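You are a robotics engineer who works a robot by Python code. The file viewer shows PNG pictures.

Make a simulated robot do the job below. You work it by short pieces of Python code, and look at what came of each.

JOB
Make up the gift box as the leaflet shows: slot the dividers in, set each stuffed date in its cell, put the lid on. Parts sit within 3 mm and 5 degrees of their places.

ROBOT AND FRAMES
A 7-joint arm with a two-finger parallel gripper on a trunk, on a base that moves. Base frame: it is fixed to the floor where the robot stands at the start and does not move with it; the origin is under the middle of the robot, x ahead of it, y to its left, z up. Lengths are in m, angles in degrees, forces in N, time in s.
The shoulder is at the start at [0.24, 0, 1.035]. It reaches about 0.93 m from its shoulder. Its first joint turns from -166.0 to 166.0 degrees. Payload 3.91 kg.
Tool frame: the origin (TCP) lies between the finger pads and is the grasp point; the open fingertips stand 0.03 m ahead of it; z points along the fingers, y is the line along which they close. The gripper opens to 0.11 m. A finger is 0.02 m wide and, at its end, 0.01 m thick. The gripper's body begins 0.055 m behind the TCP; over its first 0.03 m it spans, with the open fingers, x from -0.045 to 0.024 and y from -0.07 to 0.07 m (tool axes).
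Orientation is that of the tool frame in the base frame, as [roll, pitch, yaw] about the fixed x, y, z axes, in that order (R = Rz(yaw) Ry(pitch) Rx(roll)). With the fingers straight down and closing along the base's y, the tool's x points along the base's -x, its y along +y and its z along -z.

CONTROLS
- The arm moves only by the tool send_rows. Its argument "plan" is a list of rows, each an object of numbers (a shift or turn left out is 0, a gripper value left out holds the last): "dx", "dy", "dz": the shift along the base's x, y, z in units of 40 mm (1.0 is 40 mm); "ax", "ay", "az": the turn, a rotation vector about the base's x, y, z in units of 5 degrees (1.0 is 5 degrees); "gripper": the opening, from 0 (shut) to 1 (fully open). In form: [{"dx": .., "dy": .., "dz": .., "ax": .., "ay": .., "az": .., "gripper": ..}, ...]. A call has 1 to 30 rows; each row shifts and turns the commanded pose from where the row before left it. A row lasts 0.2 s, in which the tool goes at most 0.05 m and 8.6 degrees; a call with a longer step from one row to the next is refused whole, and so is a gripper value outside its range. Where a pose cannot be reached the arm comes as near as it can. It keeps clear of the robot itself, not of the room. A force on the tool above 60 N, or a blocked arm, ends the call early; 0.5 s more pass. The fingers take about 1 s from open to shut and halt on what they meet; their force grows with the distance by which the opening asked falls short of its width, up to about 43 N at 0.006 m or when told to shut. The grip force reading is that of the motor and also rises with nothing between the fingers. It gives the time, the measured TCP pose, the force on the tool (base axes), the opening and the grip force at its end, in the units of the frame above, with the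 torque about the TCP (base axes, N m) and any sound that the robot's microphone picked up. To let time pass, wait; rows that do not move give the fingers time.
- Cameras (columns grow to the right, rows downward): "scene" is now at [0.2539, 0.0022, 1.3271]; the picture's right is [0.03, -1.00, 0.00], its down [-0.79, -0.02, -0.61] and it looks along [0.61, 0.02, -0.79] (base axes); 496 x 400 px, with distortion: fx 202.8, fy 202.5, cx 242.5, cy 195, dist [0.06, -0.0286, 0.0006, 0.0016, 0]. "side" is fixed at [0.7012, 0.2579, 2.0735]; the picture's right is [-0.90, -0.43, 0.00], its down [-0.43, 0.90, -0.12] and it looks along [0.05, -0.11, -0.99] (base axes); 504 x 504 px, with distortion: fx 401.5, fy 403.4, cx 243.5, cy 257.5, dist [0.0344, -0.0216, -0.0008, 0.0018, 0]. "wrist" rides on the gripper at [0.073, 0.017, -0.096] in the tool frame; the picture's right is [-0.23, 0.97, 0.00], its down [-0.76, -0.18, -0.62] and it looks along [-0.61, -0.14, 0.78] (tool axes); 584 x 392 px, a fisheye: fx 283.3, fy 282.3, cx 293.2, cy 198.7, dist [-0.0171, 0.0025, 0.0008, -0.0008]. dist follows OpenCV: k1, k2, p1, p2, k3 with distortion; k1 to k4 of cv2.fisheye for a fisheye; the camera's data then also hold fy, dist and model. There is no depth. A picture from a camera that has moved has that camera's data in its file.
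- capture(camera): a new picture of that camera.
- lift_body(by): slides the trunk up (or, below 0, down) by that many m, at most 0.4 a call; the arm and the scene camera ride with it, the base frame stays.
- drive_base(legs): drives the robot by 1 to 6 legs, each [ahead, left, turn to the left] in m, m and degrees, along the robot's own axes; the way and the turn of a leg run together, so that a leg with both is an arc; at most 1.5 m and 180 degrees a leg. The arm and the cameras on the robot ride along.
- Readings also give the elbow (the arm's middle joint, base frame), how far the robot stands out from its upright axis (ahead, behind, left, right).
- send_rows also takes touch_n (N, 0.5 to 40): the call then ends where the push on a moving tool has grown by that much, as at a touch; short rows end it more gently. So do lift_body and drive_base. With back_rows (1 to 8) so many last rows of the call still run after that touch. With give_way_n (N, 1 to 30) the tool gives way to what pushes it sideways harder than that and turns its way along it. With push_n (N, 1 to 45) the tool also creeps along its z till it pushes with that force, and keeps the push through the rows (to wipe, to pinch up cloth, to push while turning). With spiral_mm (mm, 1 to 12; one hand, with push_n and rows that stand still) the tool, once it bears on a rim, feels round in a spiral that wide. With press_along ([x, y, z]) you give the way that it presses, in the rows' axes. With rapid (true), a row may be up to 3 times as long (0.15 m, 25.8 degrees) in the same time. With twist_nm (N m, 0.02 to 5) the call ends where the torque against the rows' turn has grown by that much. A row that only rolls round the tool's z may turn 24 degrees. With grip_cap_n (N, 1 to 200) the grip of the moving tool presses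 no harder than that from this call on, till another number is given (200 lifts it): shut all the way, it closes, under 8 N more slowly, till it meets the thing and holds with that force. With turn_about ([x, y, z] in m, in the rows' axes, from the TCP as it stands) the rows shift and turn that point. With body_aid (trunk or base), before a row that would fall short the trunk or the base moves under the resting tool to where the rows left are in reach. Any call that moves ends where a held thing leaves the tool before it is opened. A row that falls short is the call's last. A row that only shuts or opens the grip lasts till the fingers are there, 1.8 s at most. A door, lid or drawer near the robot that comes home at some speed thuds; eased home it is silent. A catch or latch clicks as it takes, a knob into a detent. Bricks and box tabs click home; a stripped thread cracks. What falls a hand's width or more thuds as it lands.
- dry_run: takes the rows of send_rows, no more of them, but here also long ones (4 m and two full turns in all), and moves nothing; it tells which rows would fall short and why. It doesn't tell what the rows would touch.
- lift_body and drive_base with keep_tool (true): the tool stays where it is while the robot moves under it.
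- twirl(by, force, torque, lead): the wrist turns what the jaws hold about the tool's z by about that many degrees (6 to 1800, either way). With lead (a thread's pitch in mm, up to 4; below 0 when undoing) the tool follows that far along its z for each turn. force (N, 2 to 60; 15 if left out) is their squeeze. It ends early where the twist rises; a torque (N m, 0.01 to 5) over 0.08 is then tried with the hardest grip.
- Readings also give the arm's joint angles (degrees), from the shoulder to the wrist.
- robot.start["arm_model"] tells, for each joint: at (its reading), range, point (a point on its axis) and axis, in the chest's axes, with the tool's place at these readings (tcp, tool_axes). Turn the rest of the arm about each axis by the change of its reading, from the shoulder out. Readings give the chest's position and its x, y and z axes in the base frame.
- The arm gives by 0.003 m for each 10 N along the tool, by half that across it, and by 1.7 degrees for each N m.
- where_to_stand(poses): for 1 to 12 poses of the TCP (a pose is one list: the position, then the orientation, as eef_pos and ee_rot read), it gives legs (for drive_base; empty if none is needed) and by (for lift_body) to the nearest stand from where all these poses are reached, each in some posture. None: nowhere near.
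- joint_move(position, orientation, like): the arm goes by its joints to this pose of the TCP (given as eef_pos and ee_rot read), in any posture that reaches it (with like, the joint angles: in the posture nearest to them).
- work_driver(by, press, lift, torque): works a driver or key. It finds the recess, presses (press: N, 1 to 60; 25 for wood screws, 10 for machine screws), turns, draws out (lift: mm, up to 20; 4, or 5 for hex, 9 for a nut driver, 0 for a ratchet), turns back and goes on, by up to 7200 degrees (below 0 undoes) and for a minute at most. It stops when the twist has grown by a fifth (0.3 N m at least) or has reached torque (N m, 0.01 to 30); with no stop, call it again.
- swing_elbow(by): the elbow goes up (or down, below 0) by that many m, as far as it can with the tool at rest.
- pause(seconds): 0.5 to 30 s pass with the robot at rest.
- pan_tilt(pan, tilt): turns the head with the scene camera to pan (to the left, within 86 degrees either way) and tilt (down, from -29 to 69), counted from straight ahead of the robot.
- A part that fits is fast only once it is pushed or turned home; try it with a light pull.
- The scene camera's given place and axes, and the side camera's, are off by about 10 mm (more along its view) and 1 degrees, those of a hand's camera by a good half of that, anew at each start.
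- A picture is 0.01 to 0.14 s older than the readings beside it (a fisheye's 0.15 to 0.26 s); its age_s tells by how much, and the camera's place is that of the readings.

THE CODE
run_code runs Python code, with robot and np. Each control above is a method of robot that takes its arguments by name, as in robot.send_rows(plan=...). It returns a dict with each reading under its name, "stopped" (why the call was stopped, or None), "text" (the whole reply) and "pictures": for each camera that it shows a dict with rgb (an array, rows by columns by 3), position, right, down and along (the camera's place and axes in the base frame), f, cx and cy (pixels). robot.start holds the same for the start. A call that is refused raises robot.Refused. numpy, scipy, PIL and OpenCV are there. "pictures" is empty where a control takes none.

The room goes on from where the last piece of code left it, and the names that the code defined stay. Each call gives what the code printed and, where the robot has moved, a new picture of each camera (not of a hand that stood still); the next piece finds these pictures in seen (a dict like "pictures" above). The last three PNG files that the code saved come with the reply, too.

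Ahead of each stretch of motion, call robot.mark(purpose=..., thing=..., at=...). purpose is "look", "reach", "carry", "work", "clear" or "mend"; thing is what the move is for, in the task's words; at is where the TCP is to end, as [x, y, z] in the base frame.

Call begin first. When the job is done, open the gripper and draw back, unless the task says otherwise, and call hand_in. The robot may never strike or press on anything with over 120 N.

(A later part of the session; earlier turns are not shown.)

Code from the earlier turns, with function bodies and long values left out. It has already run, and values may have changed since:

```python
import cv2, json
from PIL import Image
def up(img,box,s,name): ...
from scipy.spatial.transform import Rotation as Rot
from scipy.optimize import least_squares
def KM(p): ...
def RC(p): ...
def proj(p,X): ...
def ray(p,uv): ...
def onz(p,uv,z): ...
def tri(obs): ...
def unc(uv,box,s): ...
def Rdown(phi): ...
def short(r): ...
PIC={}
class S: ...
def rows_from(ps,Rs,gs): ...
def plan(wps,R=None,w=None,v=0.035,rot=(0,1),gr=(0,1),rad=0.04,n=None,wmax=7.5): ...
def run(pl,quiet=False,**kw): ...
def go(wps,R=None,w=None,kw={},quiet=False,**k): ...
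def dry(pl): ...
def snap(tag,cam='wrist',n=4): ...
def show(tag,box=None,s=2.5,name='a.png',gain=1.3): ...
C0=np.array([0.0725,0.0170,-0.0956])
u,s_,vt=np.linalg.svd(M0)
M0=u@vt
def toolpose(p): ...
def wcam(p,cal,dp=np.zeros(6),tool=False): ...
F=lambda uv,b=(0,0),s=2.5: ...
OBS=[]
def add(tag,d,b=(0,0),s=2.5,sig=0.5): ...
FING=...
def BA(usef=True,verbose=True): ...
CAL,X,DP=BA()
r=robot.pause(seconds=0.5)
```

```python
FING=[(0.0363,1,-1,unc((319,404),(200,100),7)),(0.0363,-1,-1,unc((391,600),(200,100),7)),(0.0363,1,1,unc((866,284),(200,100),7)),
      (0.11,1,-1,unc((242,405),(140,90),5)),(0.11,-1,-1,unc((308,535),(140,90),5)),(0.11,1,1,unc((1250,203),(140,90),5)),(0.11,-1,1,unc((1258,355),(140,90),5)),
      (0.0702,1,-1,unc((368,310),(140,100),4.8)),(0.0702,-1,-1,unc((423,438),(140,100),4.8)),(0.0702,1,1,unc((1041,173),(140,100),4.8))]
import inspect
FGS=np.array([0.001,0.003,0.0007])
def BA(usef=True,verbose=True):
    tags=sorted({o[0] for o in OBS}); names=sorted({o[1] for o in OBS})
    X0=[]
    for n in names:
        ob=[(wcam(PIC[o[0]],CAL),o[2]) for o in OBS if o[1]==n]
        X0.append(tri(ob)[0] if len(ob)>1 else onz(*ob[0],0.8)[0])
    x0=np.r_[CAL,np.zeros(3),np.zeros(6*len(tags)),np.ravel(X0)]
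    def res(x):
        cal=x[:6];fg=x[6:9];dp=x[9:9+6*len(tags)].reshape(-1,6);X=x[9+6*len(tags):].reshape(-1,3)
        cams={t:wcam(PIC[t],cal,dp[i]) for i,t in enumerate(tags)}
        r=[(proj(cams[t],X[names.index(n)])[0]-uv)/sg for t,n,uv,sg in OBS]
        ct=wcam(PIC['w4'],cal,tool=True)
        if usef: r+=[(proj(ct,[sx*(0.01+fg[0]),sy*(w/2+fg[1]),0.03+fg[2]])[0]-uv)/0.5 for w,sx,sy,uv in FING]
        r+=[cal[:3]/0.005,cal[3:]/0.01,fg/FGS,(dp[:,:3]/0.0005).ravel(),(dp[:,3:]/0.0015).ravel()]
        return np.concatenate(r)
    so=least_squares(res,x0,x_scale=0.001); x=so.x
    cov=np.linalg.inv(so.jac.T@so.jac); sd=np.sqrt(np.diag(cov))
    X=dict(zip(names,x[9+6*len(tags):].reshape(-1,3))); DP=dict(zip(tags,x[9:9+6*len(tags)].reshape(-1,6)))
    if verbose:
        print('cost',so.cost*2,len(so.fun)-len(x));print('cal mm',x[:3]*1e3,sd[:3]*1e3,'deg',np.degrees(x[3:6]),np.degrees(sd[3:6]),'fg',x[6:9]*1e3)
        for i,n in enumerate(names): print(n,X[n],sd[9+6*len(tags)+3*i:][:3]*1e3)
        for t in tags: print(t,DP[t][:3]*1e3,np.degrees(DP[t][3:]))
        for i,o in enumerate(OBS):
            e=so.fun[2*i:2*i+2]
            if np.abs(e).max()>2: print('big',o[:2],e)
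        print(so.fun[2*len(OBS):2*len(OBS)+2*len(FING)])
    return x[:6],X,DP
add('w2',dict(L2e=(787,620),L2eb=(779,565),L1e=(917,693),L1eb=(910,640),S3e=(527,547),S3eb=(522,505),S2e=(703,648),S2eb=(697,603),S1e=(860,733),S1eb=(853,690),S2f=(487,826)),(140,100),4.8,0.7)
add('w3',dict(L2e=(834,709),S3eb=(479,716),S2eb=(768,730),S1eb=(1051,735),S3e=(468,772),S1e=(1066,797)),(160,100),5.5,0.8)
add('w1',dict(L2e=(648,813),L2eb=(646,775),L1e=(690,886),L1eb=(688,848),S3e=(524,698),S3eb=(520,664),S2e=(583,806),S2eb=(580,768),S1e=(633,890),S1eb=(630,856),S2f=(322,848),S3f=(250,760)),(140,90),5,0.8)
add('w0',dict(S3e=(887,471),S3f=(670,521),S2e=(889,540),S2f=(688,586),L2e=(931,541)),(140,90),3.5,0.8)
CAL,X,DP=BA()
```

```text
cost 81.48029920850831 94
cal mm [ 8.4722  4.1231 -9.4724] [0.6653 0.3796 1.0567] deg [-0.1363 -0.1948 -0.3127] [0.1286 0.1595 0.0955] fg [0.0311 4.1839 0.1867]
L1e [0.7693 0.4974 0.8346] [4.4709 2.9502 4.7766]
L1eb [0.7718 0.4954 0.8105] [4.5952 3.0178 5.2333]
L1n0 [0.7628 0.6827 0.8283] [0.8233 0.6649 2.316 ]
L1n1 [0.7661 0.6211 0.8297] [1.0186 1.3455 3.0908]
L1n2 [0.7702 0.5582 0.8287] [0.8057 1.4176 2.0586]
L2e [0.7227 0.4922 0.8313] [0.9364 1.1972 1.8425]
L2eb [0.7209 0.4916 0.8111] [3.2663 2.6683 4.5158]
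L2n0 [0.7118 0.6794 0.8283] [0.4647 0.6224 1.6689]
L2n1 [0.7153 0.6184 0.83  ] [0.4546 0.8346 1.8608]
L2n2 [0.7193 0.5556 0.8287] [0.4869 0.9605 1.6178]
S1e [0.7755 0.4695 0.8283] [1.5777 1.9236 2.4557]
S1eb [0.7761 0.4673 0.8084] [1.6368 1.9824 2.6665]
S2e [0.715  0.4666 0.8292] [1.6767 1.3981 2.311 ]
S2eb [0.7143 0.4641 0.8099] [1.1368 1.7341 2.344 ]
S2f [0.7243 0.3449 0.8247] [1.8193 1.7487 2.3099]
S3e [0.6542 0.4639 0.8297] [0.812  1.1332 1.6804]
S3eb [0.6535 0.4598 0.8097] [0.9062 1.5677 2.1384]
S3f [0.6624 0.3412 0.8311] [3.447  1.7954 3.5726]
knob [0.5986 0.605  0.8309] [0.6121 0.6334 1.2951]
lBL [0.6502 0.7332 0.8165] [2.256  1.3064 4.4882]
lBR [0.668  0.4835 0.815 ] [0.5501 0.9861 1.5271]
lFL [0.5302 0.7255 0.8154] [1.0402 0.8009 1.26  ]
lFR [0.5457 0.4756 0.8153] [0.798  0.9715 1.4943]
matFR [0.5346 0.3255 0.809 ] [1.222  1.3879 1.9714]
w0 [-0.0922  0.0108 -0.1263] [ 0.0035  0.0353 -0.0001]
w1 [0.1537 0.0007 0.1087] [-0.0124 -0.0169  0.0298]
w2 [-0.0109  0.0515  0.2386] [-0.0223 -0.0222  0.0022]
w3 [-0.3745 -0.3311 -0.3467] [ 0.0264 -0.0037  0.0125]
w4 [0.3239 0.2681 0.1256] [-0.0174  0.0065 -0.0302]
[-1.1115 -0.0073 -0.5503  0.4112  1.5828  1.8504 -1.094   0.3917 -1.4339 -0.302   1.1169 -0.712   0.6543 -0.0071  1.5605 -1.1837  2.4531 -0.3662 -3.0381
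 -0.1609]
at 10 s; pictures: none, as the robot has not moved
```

```python
FALL=list(FING)
FING=[f for f in FALL if f[0]==0.11]; FGS=np.array([0.0007,0.0004,0.0007])
CAL,X,DP=BA()
ct=wcam(PIC['w4'],CAL,tool=True)
for w,sx,sy,uv in FALL: print(w,sx,sy,onz(ct,uv,0.03))
```

```text
cost 51.91992275487526 82
cal mm [ 3.2624  3.2822 -1.9908] [0.7178 0.428  1.1297] deg [-0.001   0.0542 -0.224 ] [0.1383 0.1614 0.1057] fg [-0.5425  0.3729  0.0413]
L1e [0.7684 0.4953 0.8287] [4.421  2.9522 4.7979]
L1eb [0.7708 0.4933 0.8047] [4.5424 3.0196 5.2524]
L1n0 [0.7617 0.6784 0.8234] [0.8301 0.7117 2.3365]
L1n1 [0.7648 0.6178 0.8249] [1.0121 1.3425 3.0922]
L1n2 [0.7688 0.5558 0.8235] [0.807  1.4158 2.0885]
L2e [0.7224 0.49   0.8252] [0.9317 1.204  1.8899]
L2eb [0.7205 0.4897 0.8055] [3.2223 2.6662 4.5298]
L2n0 [0.7114 0.6752 0.8233] [0.4845 0.6693 1.6993]
L2n1 [0.7149 0.6151 0.8249] [0.4674 0.8516 1.8912]
L2n2 [0.7187 0.5532 0.8234] [0.4948 0.9672 1.6583]
S1e [0.7742 0.4679 0.8225] [1.5639 1.9219 2.4906]
S1eb [0.7748 0.4657 0.8027] [1.6221 1.9811 2.7007]
S2e [0.7153 0.4643 0.8227] [1.66   1.4051 2.3518]
S2eb [0.7137 0.4626 0.8045] [1.1265 1.7307 2.378 ]
S2f [0.7243 0.3435 0.8182] [1.8058 1.7482 2.357 ]
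S3e [0.6546 0.462  0.8238] [0.8124 1.1374 1.7304]
S3eb [0.6537 0.4584 0.8044] [0.9019 1.564  2.1737]
S3f [0.6633 0.3398 0.8247] [3.4028 1.7948 3.585 ]
knob [0.5997 0.602  0.826 ] [0.6225 0.6599 1.3399]
lBL [0.6518 0.7292 0.8096] [2.2276 1.3221 4.485 ]
lBR [0.6679 0.4816 0.8093] [0.5579 0.9913 1.581 ]
lFL [0.5315 0.7211 0.8104] [1.0568 0.8492 1.2946]
lFR [0.5471 0.474  0.81  ] [0.8092 0.9774 1.5522]
matFR [0.536  0.3244 0.8034] [1.2284 1.3879 2.0178]
w0 [-0.1125  0.2823 -0.0368] [0.0556 0.0263 0.0426]
w1 [ 0.1371 -0.3655  0.0453] [-0.0505 -0.0065 -0.0256]
w2 [-0.3526 -0.0562  0.1011] [-0.0235  0.0125 -0.0235]
w3 [-0.3861 -0.2038 -0.4656] [ 0.0265 -0.0086  0.0288]
w4 [0.7141 0.3432 0.356 ] [-0.0302  0.0011 -0.0185]
big ('w2', 'S2f') [0.2444 2.1351]
[ 0.4243  0.3101  0.05   -0.1868 -0.0215 -0.3333 -0.2298  0.6127]
0.0363 1 -1 [[ 0.0095 -0.0208  0.03  ]]
0.0363 -1 -1 [[-0.0092 -0.0209  0.03  ]]
0.0363 1 1 [[0.0102 0.0207 0.03  ]]
0.11 1 -1 [[ 0.0096 -0.0554  0.03  ]]
0.11 -1 -1 [[-0.0095 -0.0554  0.03  ]]
0.11 1 1 [[0.0094 0.0554 0.03  ]]
0.11 -1 1 [[-0.0092  0.0554  0.03  ]]
0.0702 1 -1 [[ 0.0093 -0.0376  0.03  ]]
0.0702 -1 -1 [[-0.0092 -0.0378  0.03  ]]
0.0702 1 1 [[0.0094 0.0377 0.03  ]]
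at 10 s; pictures: none, as the robot has not moved
```

```python
def cam(tag): 
    p=PIC[tag]
    return wcam(p,CAL,DP.get(tag,np.zeros(6))) if p['model']=='fisheye' else p
def samp(c,Xs):
    sh=Xs.shape[:-1]; uv=proj(c,Xs.reshape(-1,3)).astype(np.float32).reshape(*sh,2)
    if uv.ndim==2: uv=uv[None]
    return cv2.remap(np.asarray(c['rgb'],np.float32),uv[...,0],uv[...,1],cv2.INTER_CUBIC)
def frame(c0,yaw):
    a=np.radians(yaw); return np.array([c0[0],c0[1],0.]),np.array([np.cos(a),np.sin(a),0]),np.array([-np.sin(a),np.cos(a),0])
def ortho(c,c0,yaw,z,ur,vr,res=0.0002,gain=1.3,grid=0.01):
    """u: ahead (up in the picture), v: left (left in the picture)"""
    o,eu,ev=frame(c0,yaw); us=np.arange(ur[1],ur[0],-res); vs=np.arange(vr[1],vr[0],-res)
    Xs=o+us[:,None,None]*eu+vs[None,:,None]*ev+np.array([0,0,z])
    im=np.ascontiguousarray(np.clip(samp(c,Xs)*gain,0,255).astype(np.uint8))
    if grid:
        for u in np.arange(np.ceil(ur[0]/grid),np.floor(ur[1]/grid)+1)*grid:
            y=int(round((ur[1]-u)/res)); cv2.putText(im,'%d'%round(u*1e3),(2,y+4),0,0.4,(0,255,255),1)
            for v in np.arange(np.ceil(vr[0]/grid),np.floor(vr[1]/grid)+1)*grid:
                x=int(round((vr[1]-v)/res)); cv2.drawMarker(im,(x,y),(0,255,255),cv2.MARKER_CROSS,5,1)
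        for v in np.arange(np.ceil(vr[0]/grid),np.floor(vr[1]/grid)+1)*grid:
            x=int(round((vr[1]-v)/res)); cv2.putText(im,'%d'%round(v*1e3),(x-12,12),0,0.4,(0,255,255),1)
    return im
def save(ims,name,axis=0): Image.fromarray(np.concatenate(ims,axis) if isinstance(ims,list) else ims).save(name)
save([ortho(cam(t),(0.715,0.6145),3.4,0.8238,(-0.015,0.06),(-0.135,0.135),0.0002) for t in ['w4','w3','w2']],'a.png')
```

```text
at 10 s; pictures: a.png
```

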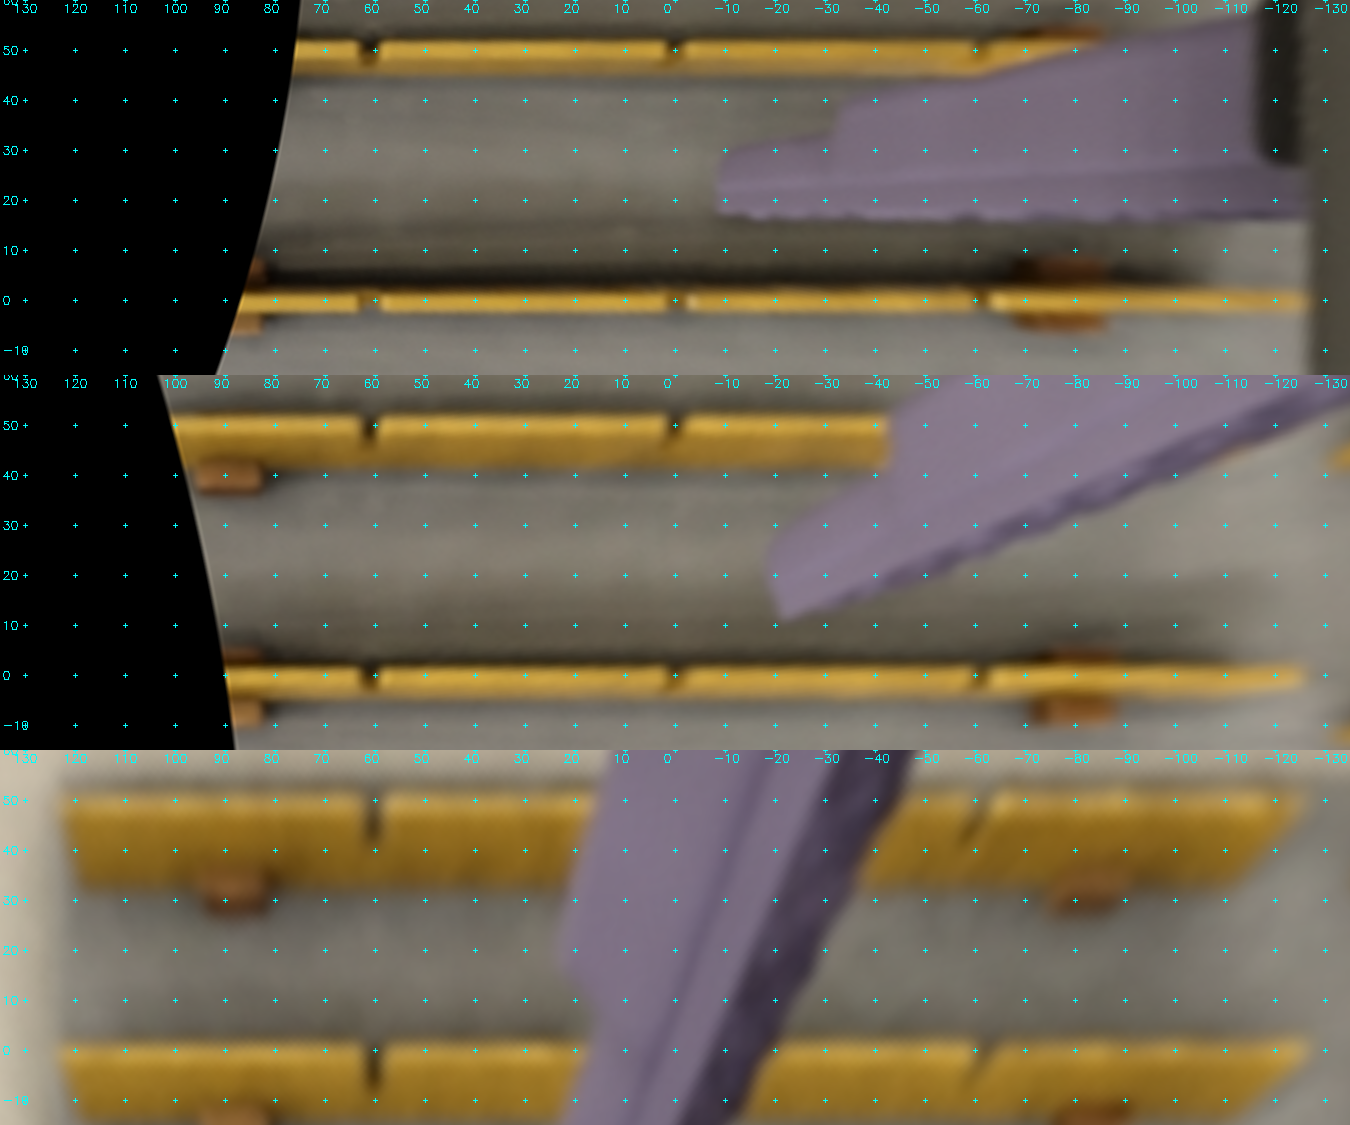

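```python
_plan=plan
def plan(wps,R=None,w=None,g0=0.0,**k):
    ps,Rs,gs=_plan(wps,R,None,**k)
    if w is not None:
        gs=np.array(gs); gs[int(g0*len(gs)):]=w/0.11
    return ps,Rs,gs
def grip(w,quiet=False,**kw): return run(([S.p.copy()],[S.R],[w/0.11]),quiet=quiet,**kw)
r=go([[0.715,0.6144,0.87],[0.715,0.6144,0.840]],Rdown(93.4),v=0.015)
snap('w5')
save([ortho(cam(t),(0.715,0.6145),3.4,0.8238,(-0.03,0.06),(-0.135,0.135),0.0002) for t in ['w5']],'a.png')
print(toolpose(PIC['w5'])[0])
```

```text
{'stopped': None, 'time_s': 11.6, 'eef_pos': [0.7153, 0.6156, 0.8405], 'ee_rot': [179.9, 0.1, 93.1], 'force': [-0.6, 0.0, -0.4], 'moment': [-0.03, 0.03, -0.03], 'opening': 0.0363, 'grip_force': 0.1, 'joint angles': [7.9, 95.5, -93.7, 93.4, -84.9, 86.2, -7.9]}
    joints allow a turn about the tool's z of: [180.0, -160.0]
   err mm [0.3 1.2 0.5] deg [-0.09 -0.11 -0.3 ]
[0.715  0.6153 0.841 ]
at 12 s; pictures: scene, wrist, side, a.png
```

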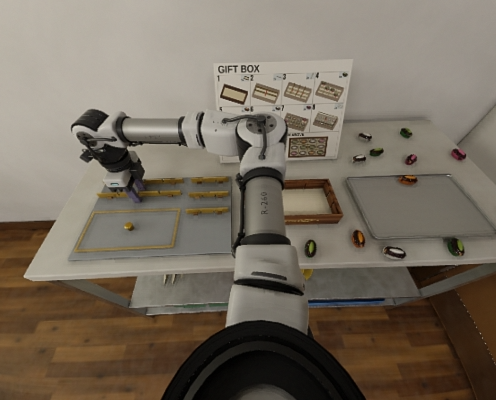

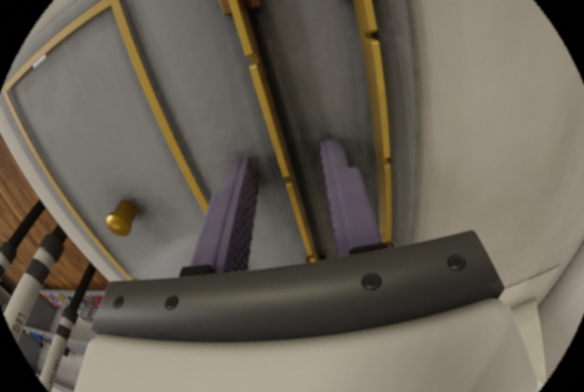

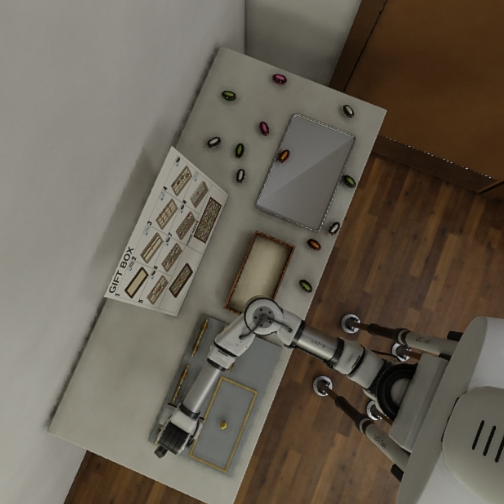

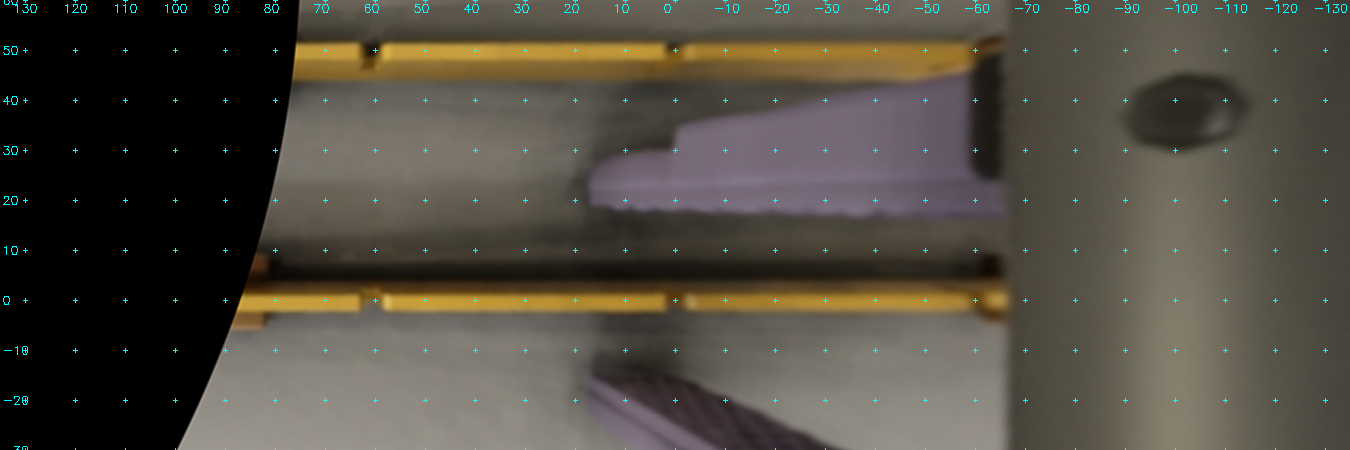

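```python
r=grip(0); snap('w6')
robot.mark(purpose='carry',thing='long divider',at=[0.708,0.157,0.842])
r=go([[0.715,0.6144,0.91],[0.708,0.34,0.96]],v=0.035,rad=0.04)
snap('w7'); show('w6',name='a.png'); show('w7',name='b.png')
```

```text
{'stopped': None, 'time_s': 12.4, 'eef_pos': [0.7153, 0.6157, 0.8404], 'ee_rot': [179.8, 0.1, 93.5], 'force': [-0.2, 0.0, 0.1], 'moment': [-0.01, 0.0, 0.03], 'opening': 0.0021, 'grip_force': 42.8, 'joint angles': [7.9, 95.4, -93.7, 93.4, -85.0, 86.2, -8.4]}
    mean force: [0.04, 0.14, 0.03]
    joints allow a turn about the tool's z of: [180.0, -160.0]
   err mm [0.3 1.3 0.4] deg [-0.09 -0.21  0.1 ]
{'stopped': None, 'time_s': 15.3, 'eef_pos': [0.7088, 0.3423, 0.9597], 'ee_rot': [179.8, 0.1, 93.5], 'force': [-0.9, 0.0, -0.1], 'moment': [-0.02, 0.02, 0.01], 'opening': 0.0021, 'grip_force': 42.8, 'joint angles': [50.3, 101.3, -76.6, 115.4, -74.2, 97.1, -26.2]}
    joints allow a turn about the tool's z of: [200.0, -150.0]
   err mm [ 0.8  2.3 -0.3] deg [-0.09 -0.21  0.1 ]
at 15 s; pictures: scene, wrist, side, a.png, b.png
```

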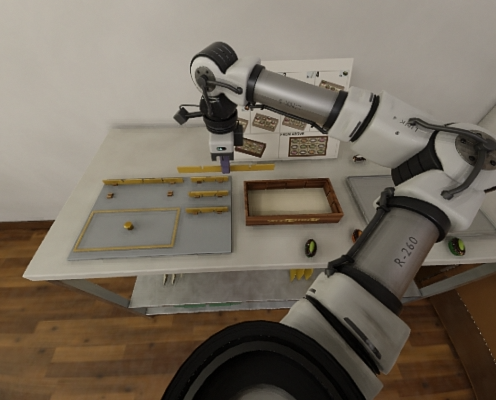

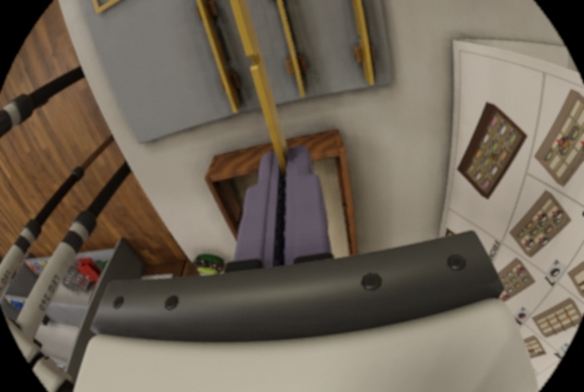

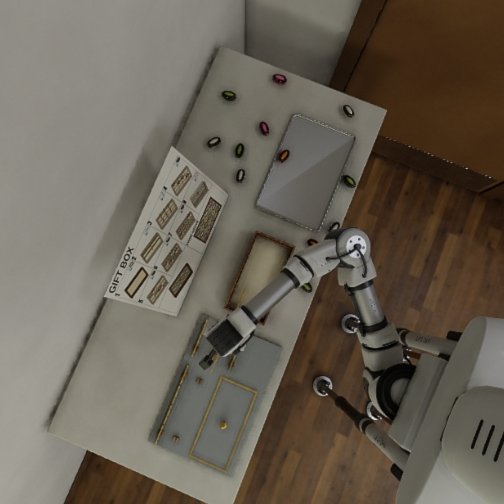

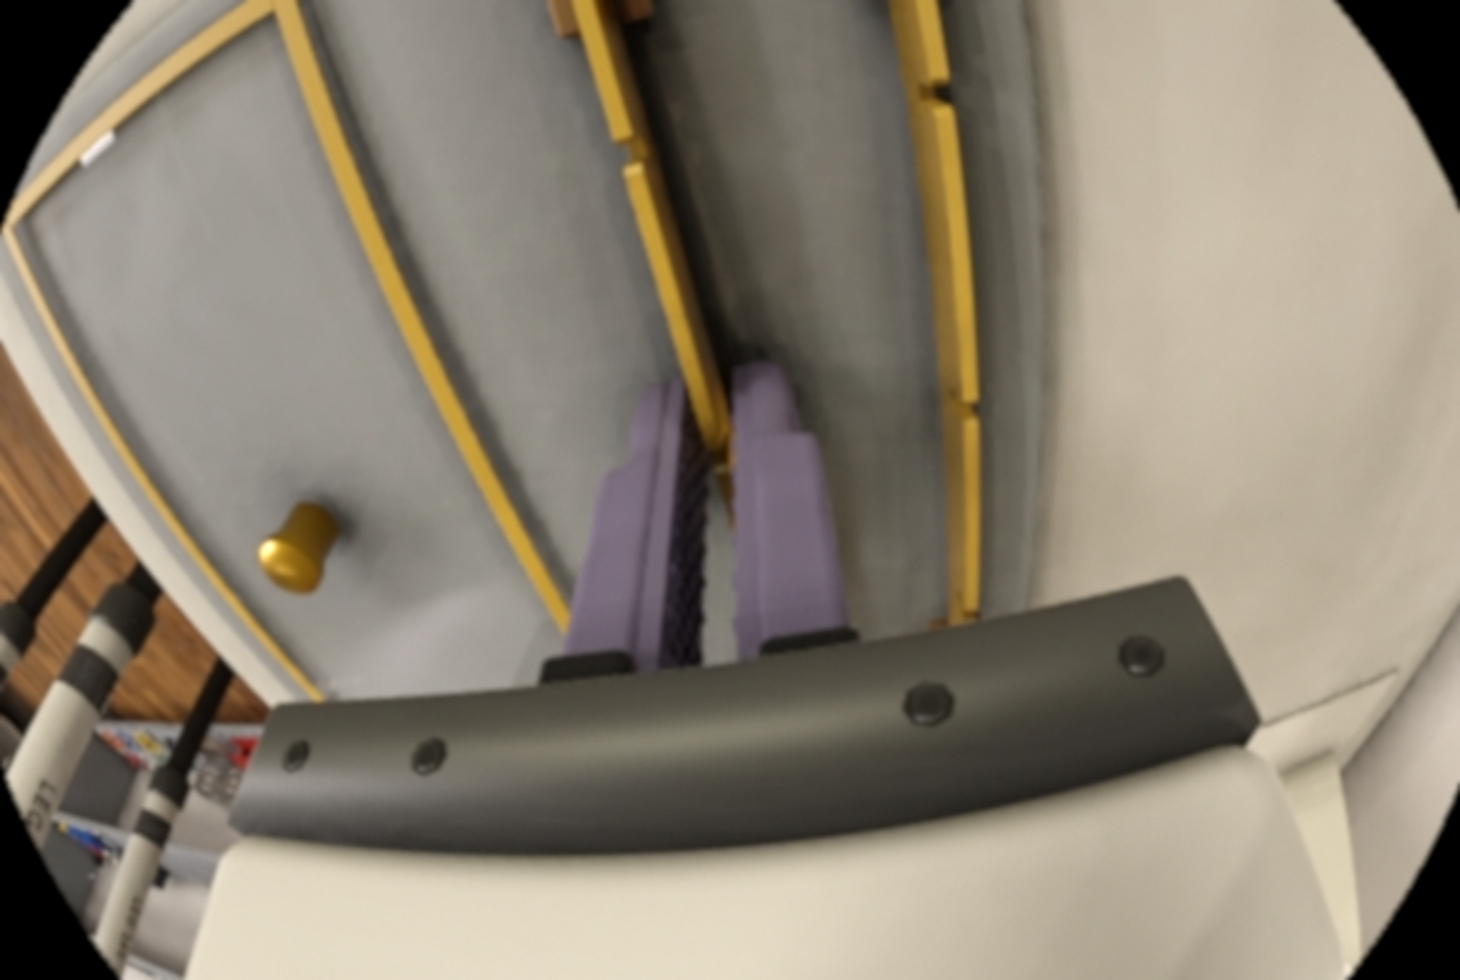

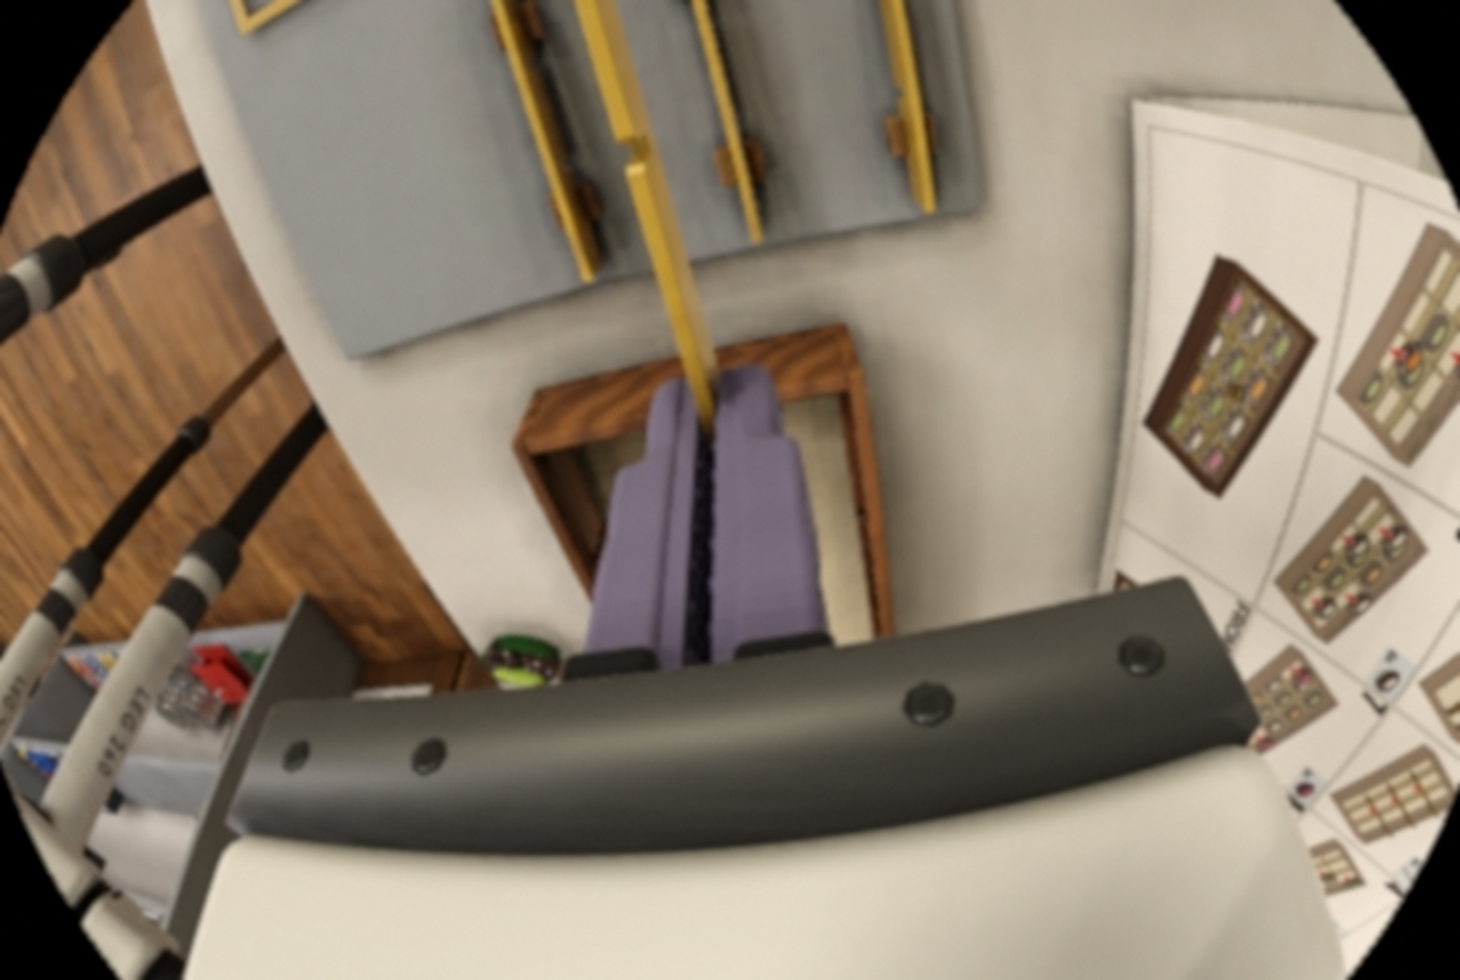

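```python
_snap=snap
def snap(tag,cam='wrist',n=4,wait=True):
    if wait and cam=='wrist':
        S.last=robot.pause(seconds=0.5)
    return _snap(tag,cam,n)
snap('w7b'); short(S.last); print(np.abs(PIC['w7b']['rgb']-PIC['w7']['rgb']).mean(), PIC['w7']['position'],PIC['w7b']['position'])
g=lambda t:cv2.cvtColor(PIC[t]['rgb'],cv2.COLOR_RGB2GRAY)[0:140,100:240].astype(np.float64)
print(cv2.phaseCorrelate(g('w7'),g('w7b')))
snap('sc7','scene')
r=go([[0.700,0.225,0.955]],v=0.03)
snap('w8'); show('w8',name='a.png')
```

```text
{'stopped': None, 'time_s': 15.8, 'eef_pos': [0.7089, 0.3419, 0.9598], 'ee_rot': [179.8, 0.1, 93.5], 'force': [-0.1, -0.9, -0.3], 'moment': [0.0, 0.01, 0.02], 'opening': 0.0021, 'grip_force': 42.8, 'joint angles': [50.4, 101.3, -76.6, 115.4, -74.2, 97.1, -26.3]}
    mean force: [-0.07, -0.57, 0.08]
0.93787056 [0.7213 0.4153 1.0556] [0.7214 0.4149 1.0557]
((0.011572182448631452, -0.21704952736419614), 0.9624206723898853)
{'stopped': None, 'time_s': 17.3, 'eef_pos': [0.702, 0.2257, 0.9543], 'ee_rot': [179.9, 0.1, 93.5], 'force': [0.6, 0.6, -0.2], 'moment': [0.0, -0.03, -0.02], 'opening': 0.0021, 'grip_force': 42.9, 'joint angles': [67.2, 100.1, -76.7, 118.0, -75.0, 96.8, -40.7]}
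    joints allow a turn about the tool's z of: [160.0, -130.0]
   err mm [ 2.   0.7 -0.7] deg [-0.09 -0.11  0.1 ]
at 18 s; pictures: scene, wrist, side, a.png
```

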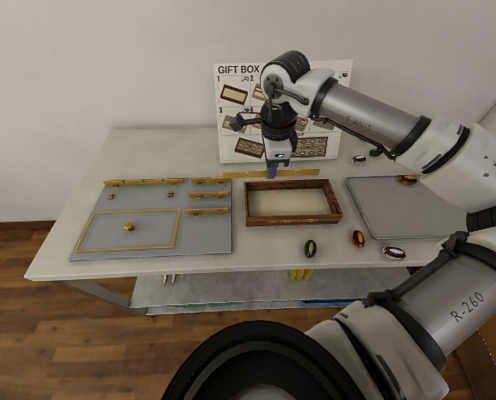

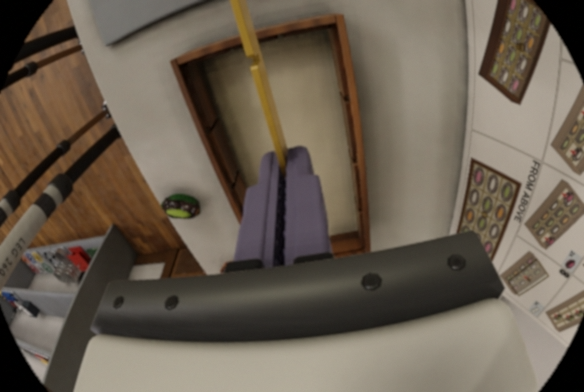

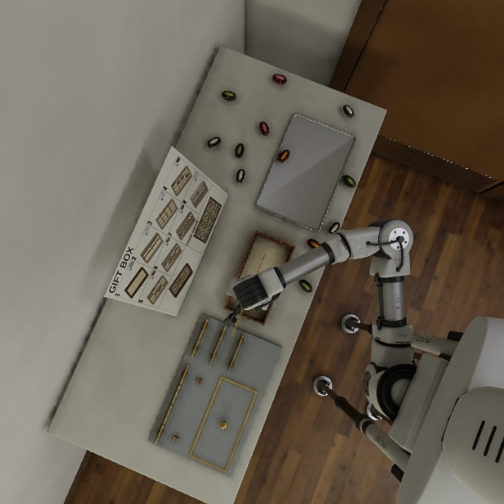

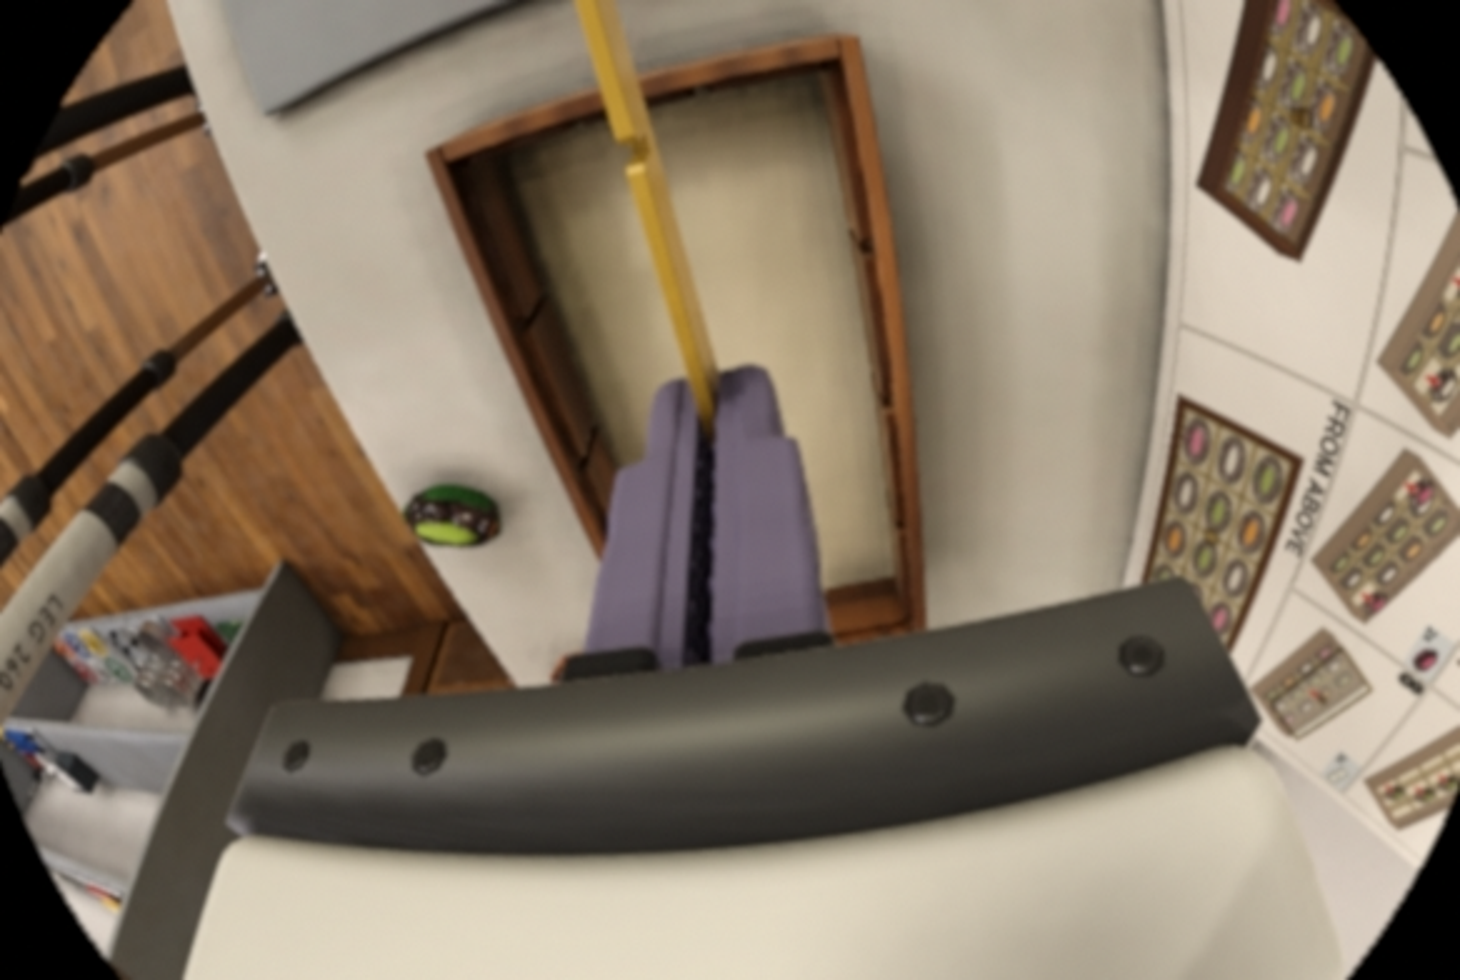

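```python
add('w7b',dict(bFL=(514,444),bBL=(862,370),bFLb=(537,390),bBLb=(845,323),matFR=(353,360),matBR=(981,212),S3f=(589,280),S2f=(757,242),S1f=(928,211)),sig=0.6)
add('w8',dict(bFL=(427,154),bBL=(858,36),matFR=(269,115)),sig=0.5)
add('w0',dict(bFL=(561,495),bFLb=(555,448)),(140,90),3.5,1.2)
add('w5',dict(L2n0=(633,151),L1n0=(938,94),L1n1=(969,410),knob=(291,563)),sig=0.6) 
OBS=[o for o in OBS if not(o[0]=='w2' and o[1]=='S2f')]
show('w5',name='b.png')
CAL,X,DP=BA()
save([ortho(cam(t),(0.69,0.157),3.4,X['bFL'][2],(-0.08,0.08),(-0.15,0.15),0.00025,gain=1.8) for t in ['w8','w7b']],'a.png')
```

```text
code11:23: RuntimeWarning: invalid value encountered in sqrt
  cov=np.linalg.inv(so.jac.T@so.jac); sd=np.sqrt(np.diag(cov))
cost 59.14260001441259 98
cal mm [ 3.4227  3.3323 -1.9354] [0.6923 0.3773 1.0824] deg [ 0.0494 -0.0026 -0.2651] [0.1298 0.1363 0.0929] fg [-0.5347  0.384   0.0363]
L1e [0.7684 0.4954 0.829 ] [4.419  2.9186 4.7369]
L1eb [0.7709 0.4933 0.8051] [4.5397 2.9857 5.1839]
L1n0 [0.7613 0.6781 0.8242] [0.6875 0.6611 2.1612]
L1n1 [0.7642 0.6183 0.8266] [0.6589 1.0534 2.04  ]
L1n2 [0.7686 0.5559 0.8239] [0.7419 1.3644 1.9814]
L2e [0.7224 0.49   0.8256] [0.9111 1.1387 1.7935]
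L2eb [0.7206 0.4897 0.8058] [3.2202 2.6379 4.4719]
L2n0 [0.7115 0.675  0.823 ] [0.3945 0.6167 1.489 ]
L2n1 [0.7148 0.615  0.8253] [0.415  0.8264 1.777 ]
L2n2 [0.7187 0.5532 0.8239] [0.4522 0.9158 1.5452]
S1e [0.7741 0.4681 0.823 ] [1.5456 1.8555 2.3849]
S1eb [0.7747 0.4658 0.8033] [1.6029 1.913  2.5805]
S1f [ 1.1498 -0.1263 -0.717 ] [2.5071e+08 3.2753e+08 1.1449e+09]
S2e [0.7155 0.4643 0.823 ] [1.6348 1.3401 2.2707]
S2eb [0.7137 0.4627 0.805 ] [1.1066 1.6762 2.2778]
S2f [0.7209 0.3436 0.8253] [0.6937 0.9139 2.207 ]
S3e [0.6547 0.462  0.8242] [0.7696 1.082  1.6539]
S3eb [0.6538 0.4584 0.8049] [0.8585 1.5227 2.0905]
S3f [0.6615 0.3408 0.8271] [0.7134 0.831  1.8687]
bBL [0.7512 0.2955 0.8388] [0.6088 0.8025 2.1054]
bBLb [0.732  0.384  0.9839] [ 5467667.9928 26308652.72   54358944.4433]
bFL [0.6175 0.2863 0.839 ] [0.829  0.7295 1.8417]
bFLb [0.6185 0.2876 0.8004] [1.1418 1.3284 2.5947]
knob [0.5997 0.6021 0.8264] [0.5476 0.6194 1.205 ]
lBL [0.6517 0.729  0.8099] [2.2182 1.2837 4.4191]
lBR [0.668  0.4817 0.8098] [0.5065 0.9265 1.4669]
lFL [0.5315 0.7208 0.8106] [0.9873 0.7802 1.2602]
lFR [0.5472 0.474  0.8105] [0.6942 0.9461 1.4576]
matBR [0.7778 0.3671 0.8925] [nan nan nan]
matFR [0.5377 0.3227 0.8017] [0.7338 0.6763 1.439 ]
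w0 [-0.0788  0.2003  0.0762] [ 0.0415 -0.0014  0.0462]
w1 [ 0.075  -0.3721  0.0448] [-0.069   0.0007 -0.0321]
w2 [-0.2371 -0.1806 -0.0581] [ 0.0086  0.0072 -0.0264]
w3 [-0.3288 -0.3051 -0.4397] [ 0.0246 -0.0155  0.0041]
w4 [0.6823 0.1142 0.3216] [-0.0406  0.0023 -0.0585]
w5 [ 0.0397  0.3936 -0.0106] [0.0067 0.0018 0.0736]
w7b [0.3344 0.2079 0.0117] [ 0.0159 -0.0253 -0.0164]
w8 [-0.4869 -0.0583  0.0542] [-0.0034  0.0437  0.0323]
[ 0.4668  0.0863  0.0766 -0.4014  0.1096 -0.1297 -0.1766  0.8225]
at 18 s; pictures: b.png, a.png
```

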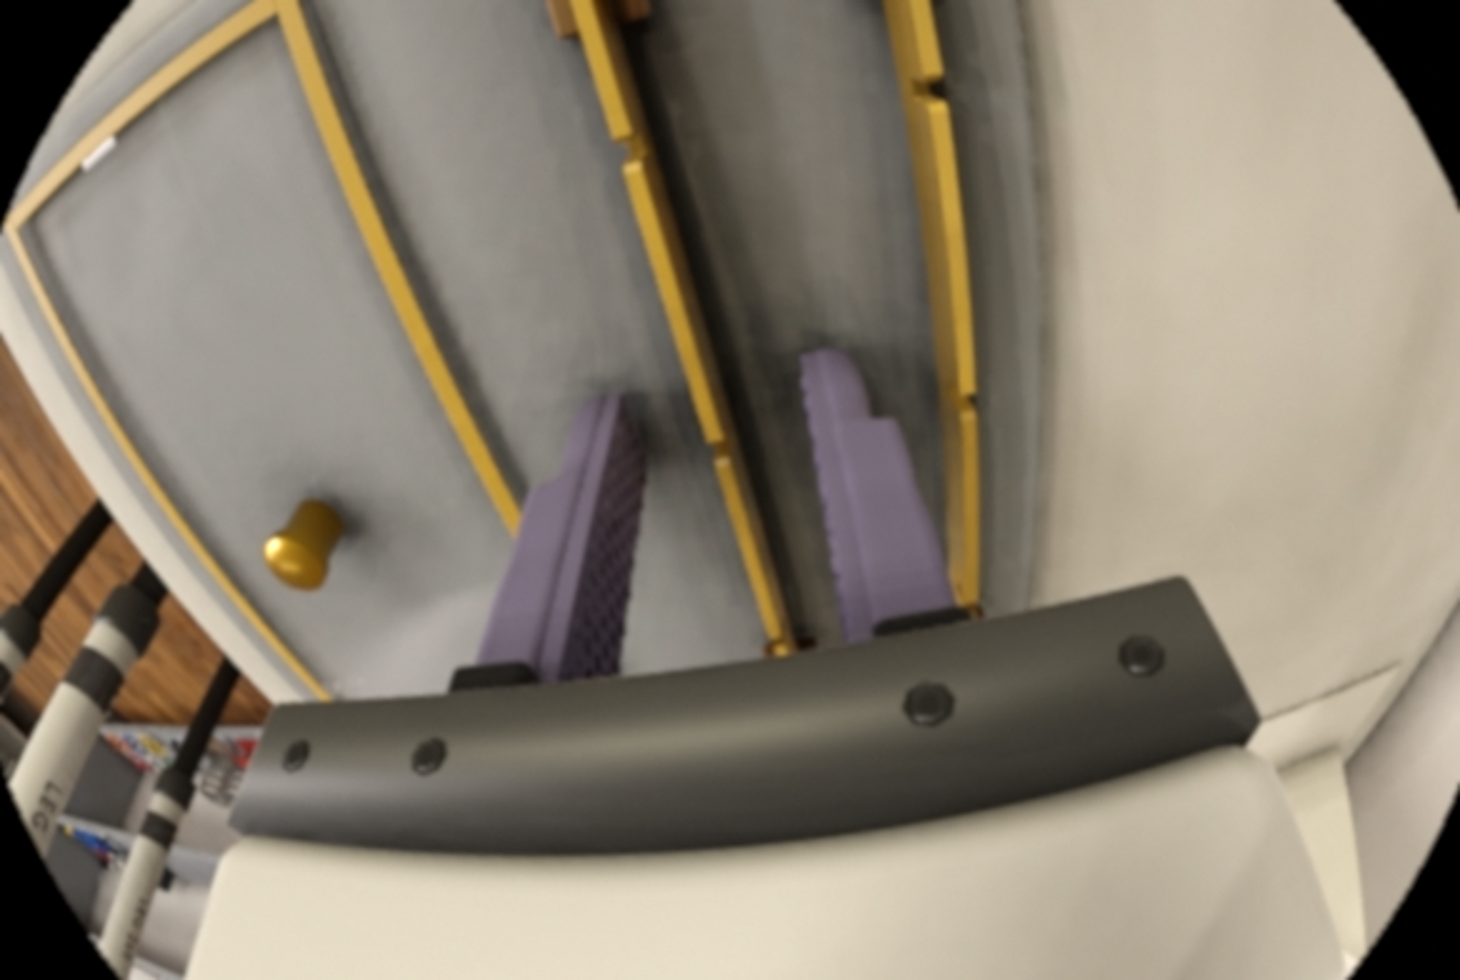

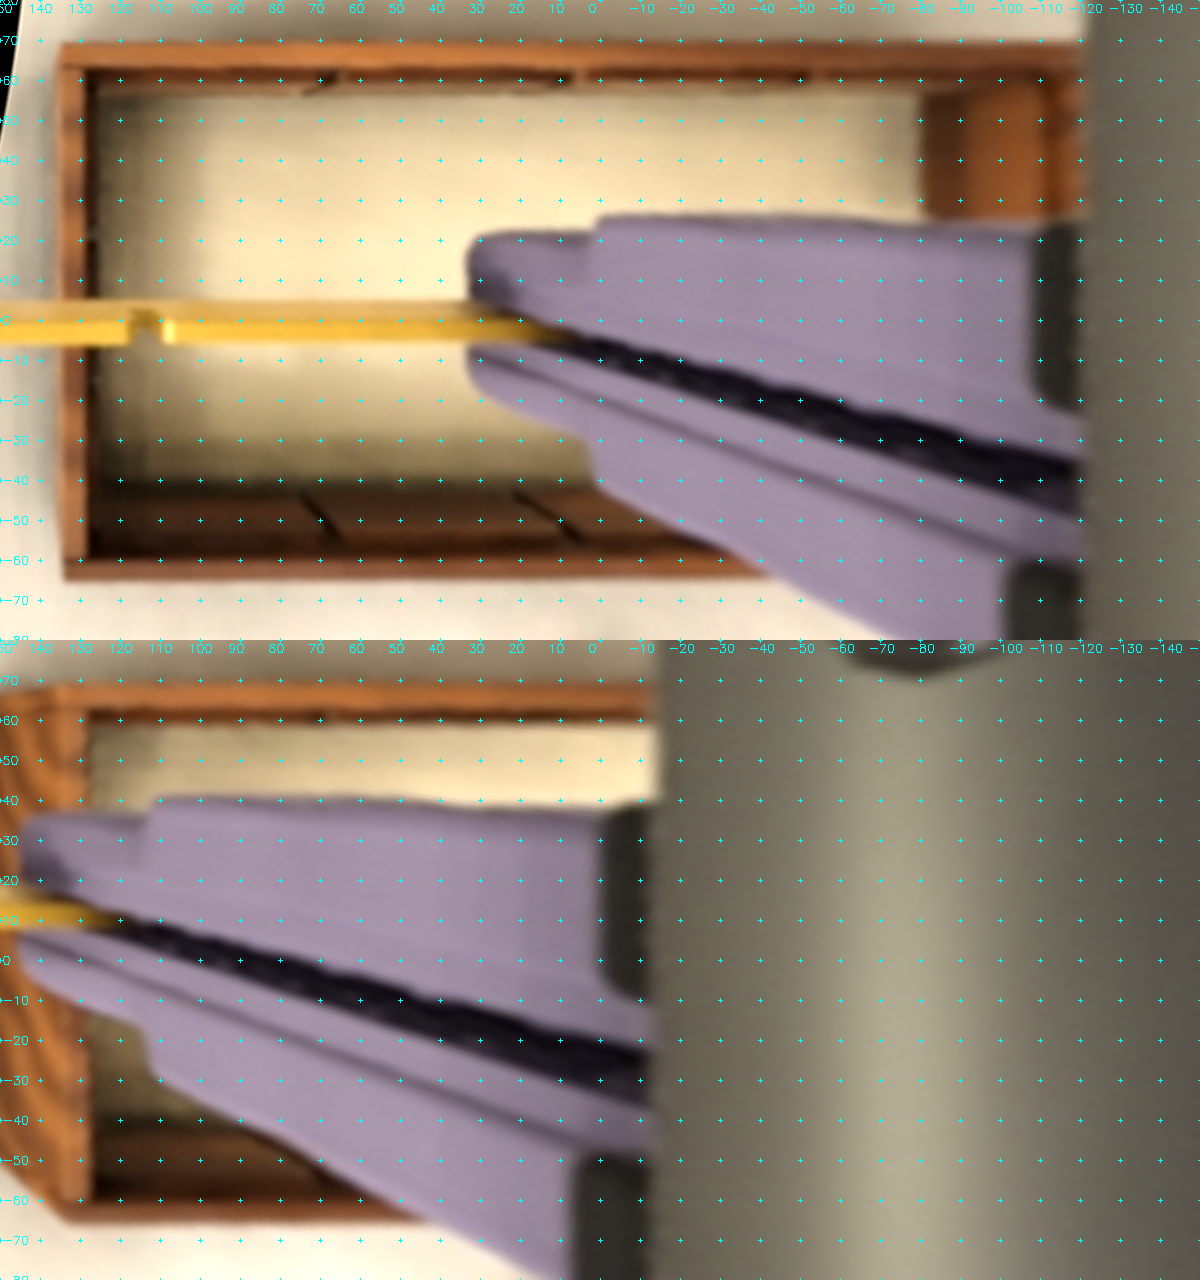

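```python
OBS=[o for o in OBS if o[0]!='w5' and o[1] not in('S1f','bBLb','matBR')]
add('w5',dict(L2n0=(633,149),L1n0=(935,87),L1n1=(967,401),L2n1=(719,450),knob=(296,560)),sig=0.6)
CAL,X,DP=BA(verbose=False); print(CAL[:3]*1e3,np.degrees(CAL[3:]),X['bFL'],X['bBL'],X['L2n0'],X['L2n1'])
_snap('w8m','wrist',16)
DP['w8m']=DP['w8']
def gam(im,g=0.5,k=1.2): return (np.clip(im/255*k,0,1)**g*255).astype(np.uint8)
up(gam(PIC['w8m']['rgb']),(160,0,380,130),6.5,'a.png')
up(gam(PIC['w8m']['rgb']),(300,60,390,270),5.5,'b.png')
_snap('sc8','scene',8)
up(gam(PIC['sc8']['rgb'],0.6,1.1),(215,160,350,235),10,'c.png')
```

```text
[ 3.2804  3.3996 -2.1142] [ 0.0697  0.0825 -0.2659] [0.6174 0.2863 0.8388] [0.7512 0.2956 0.8387] [0.7115 0.6751 0.8224] [0.7149 0.6151 0.8248]
at 18 s; pictures: a.png, b.png, c.png
```

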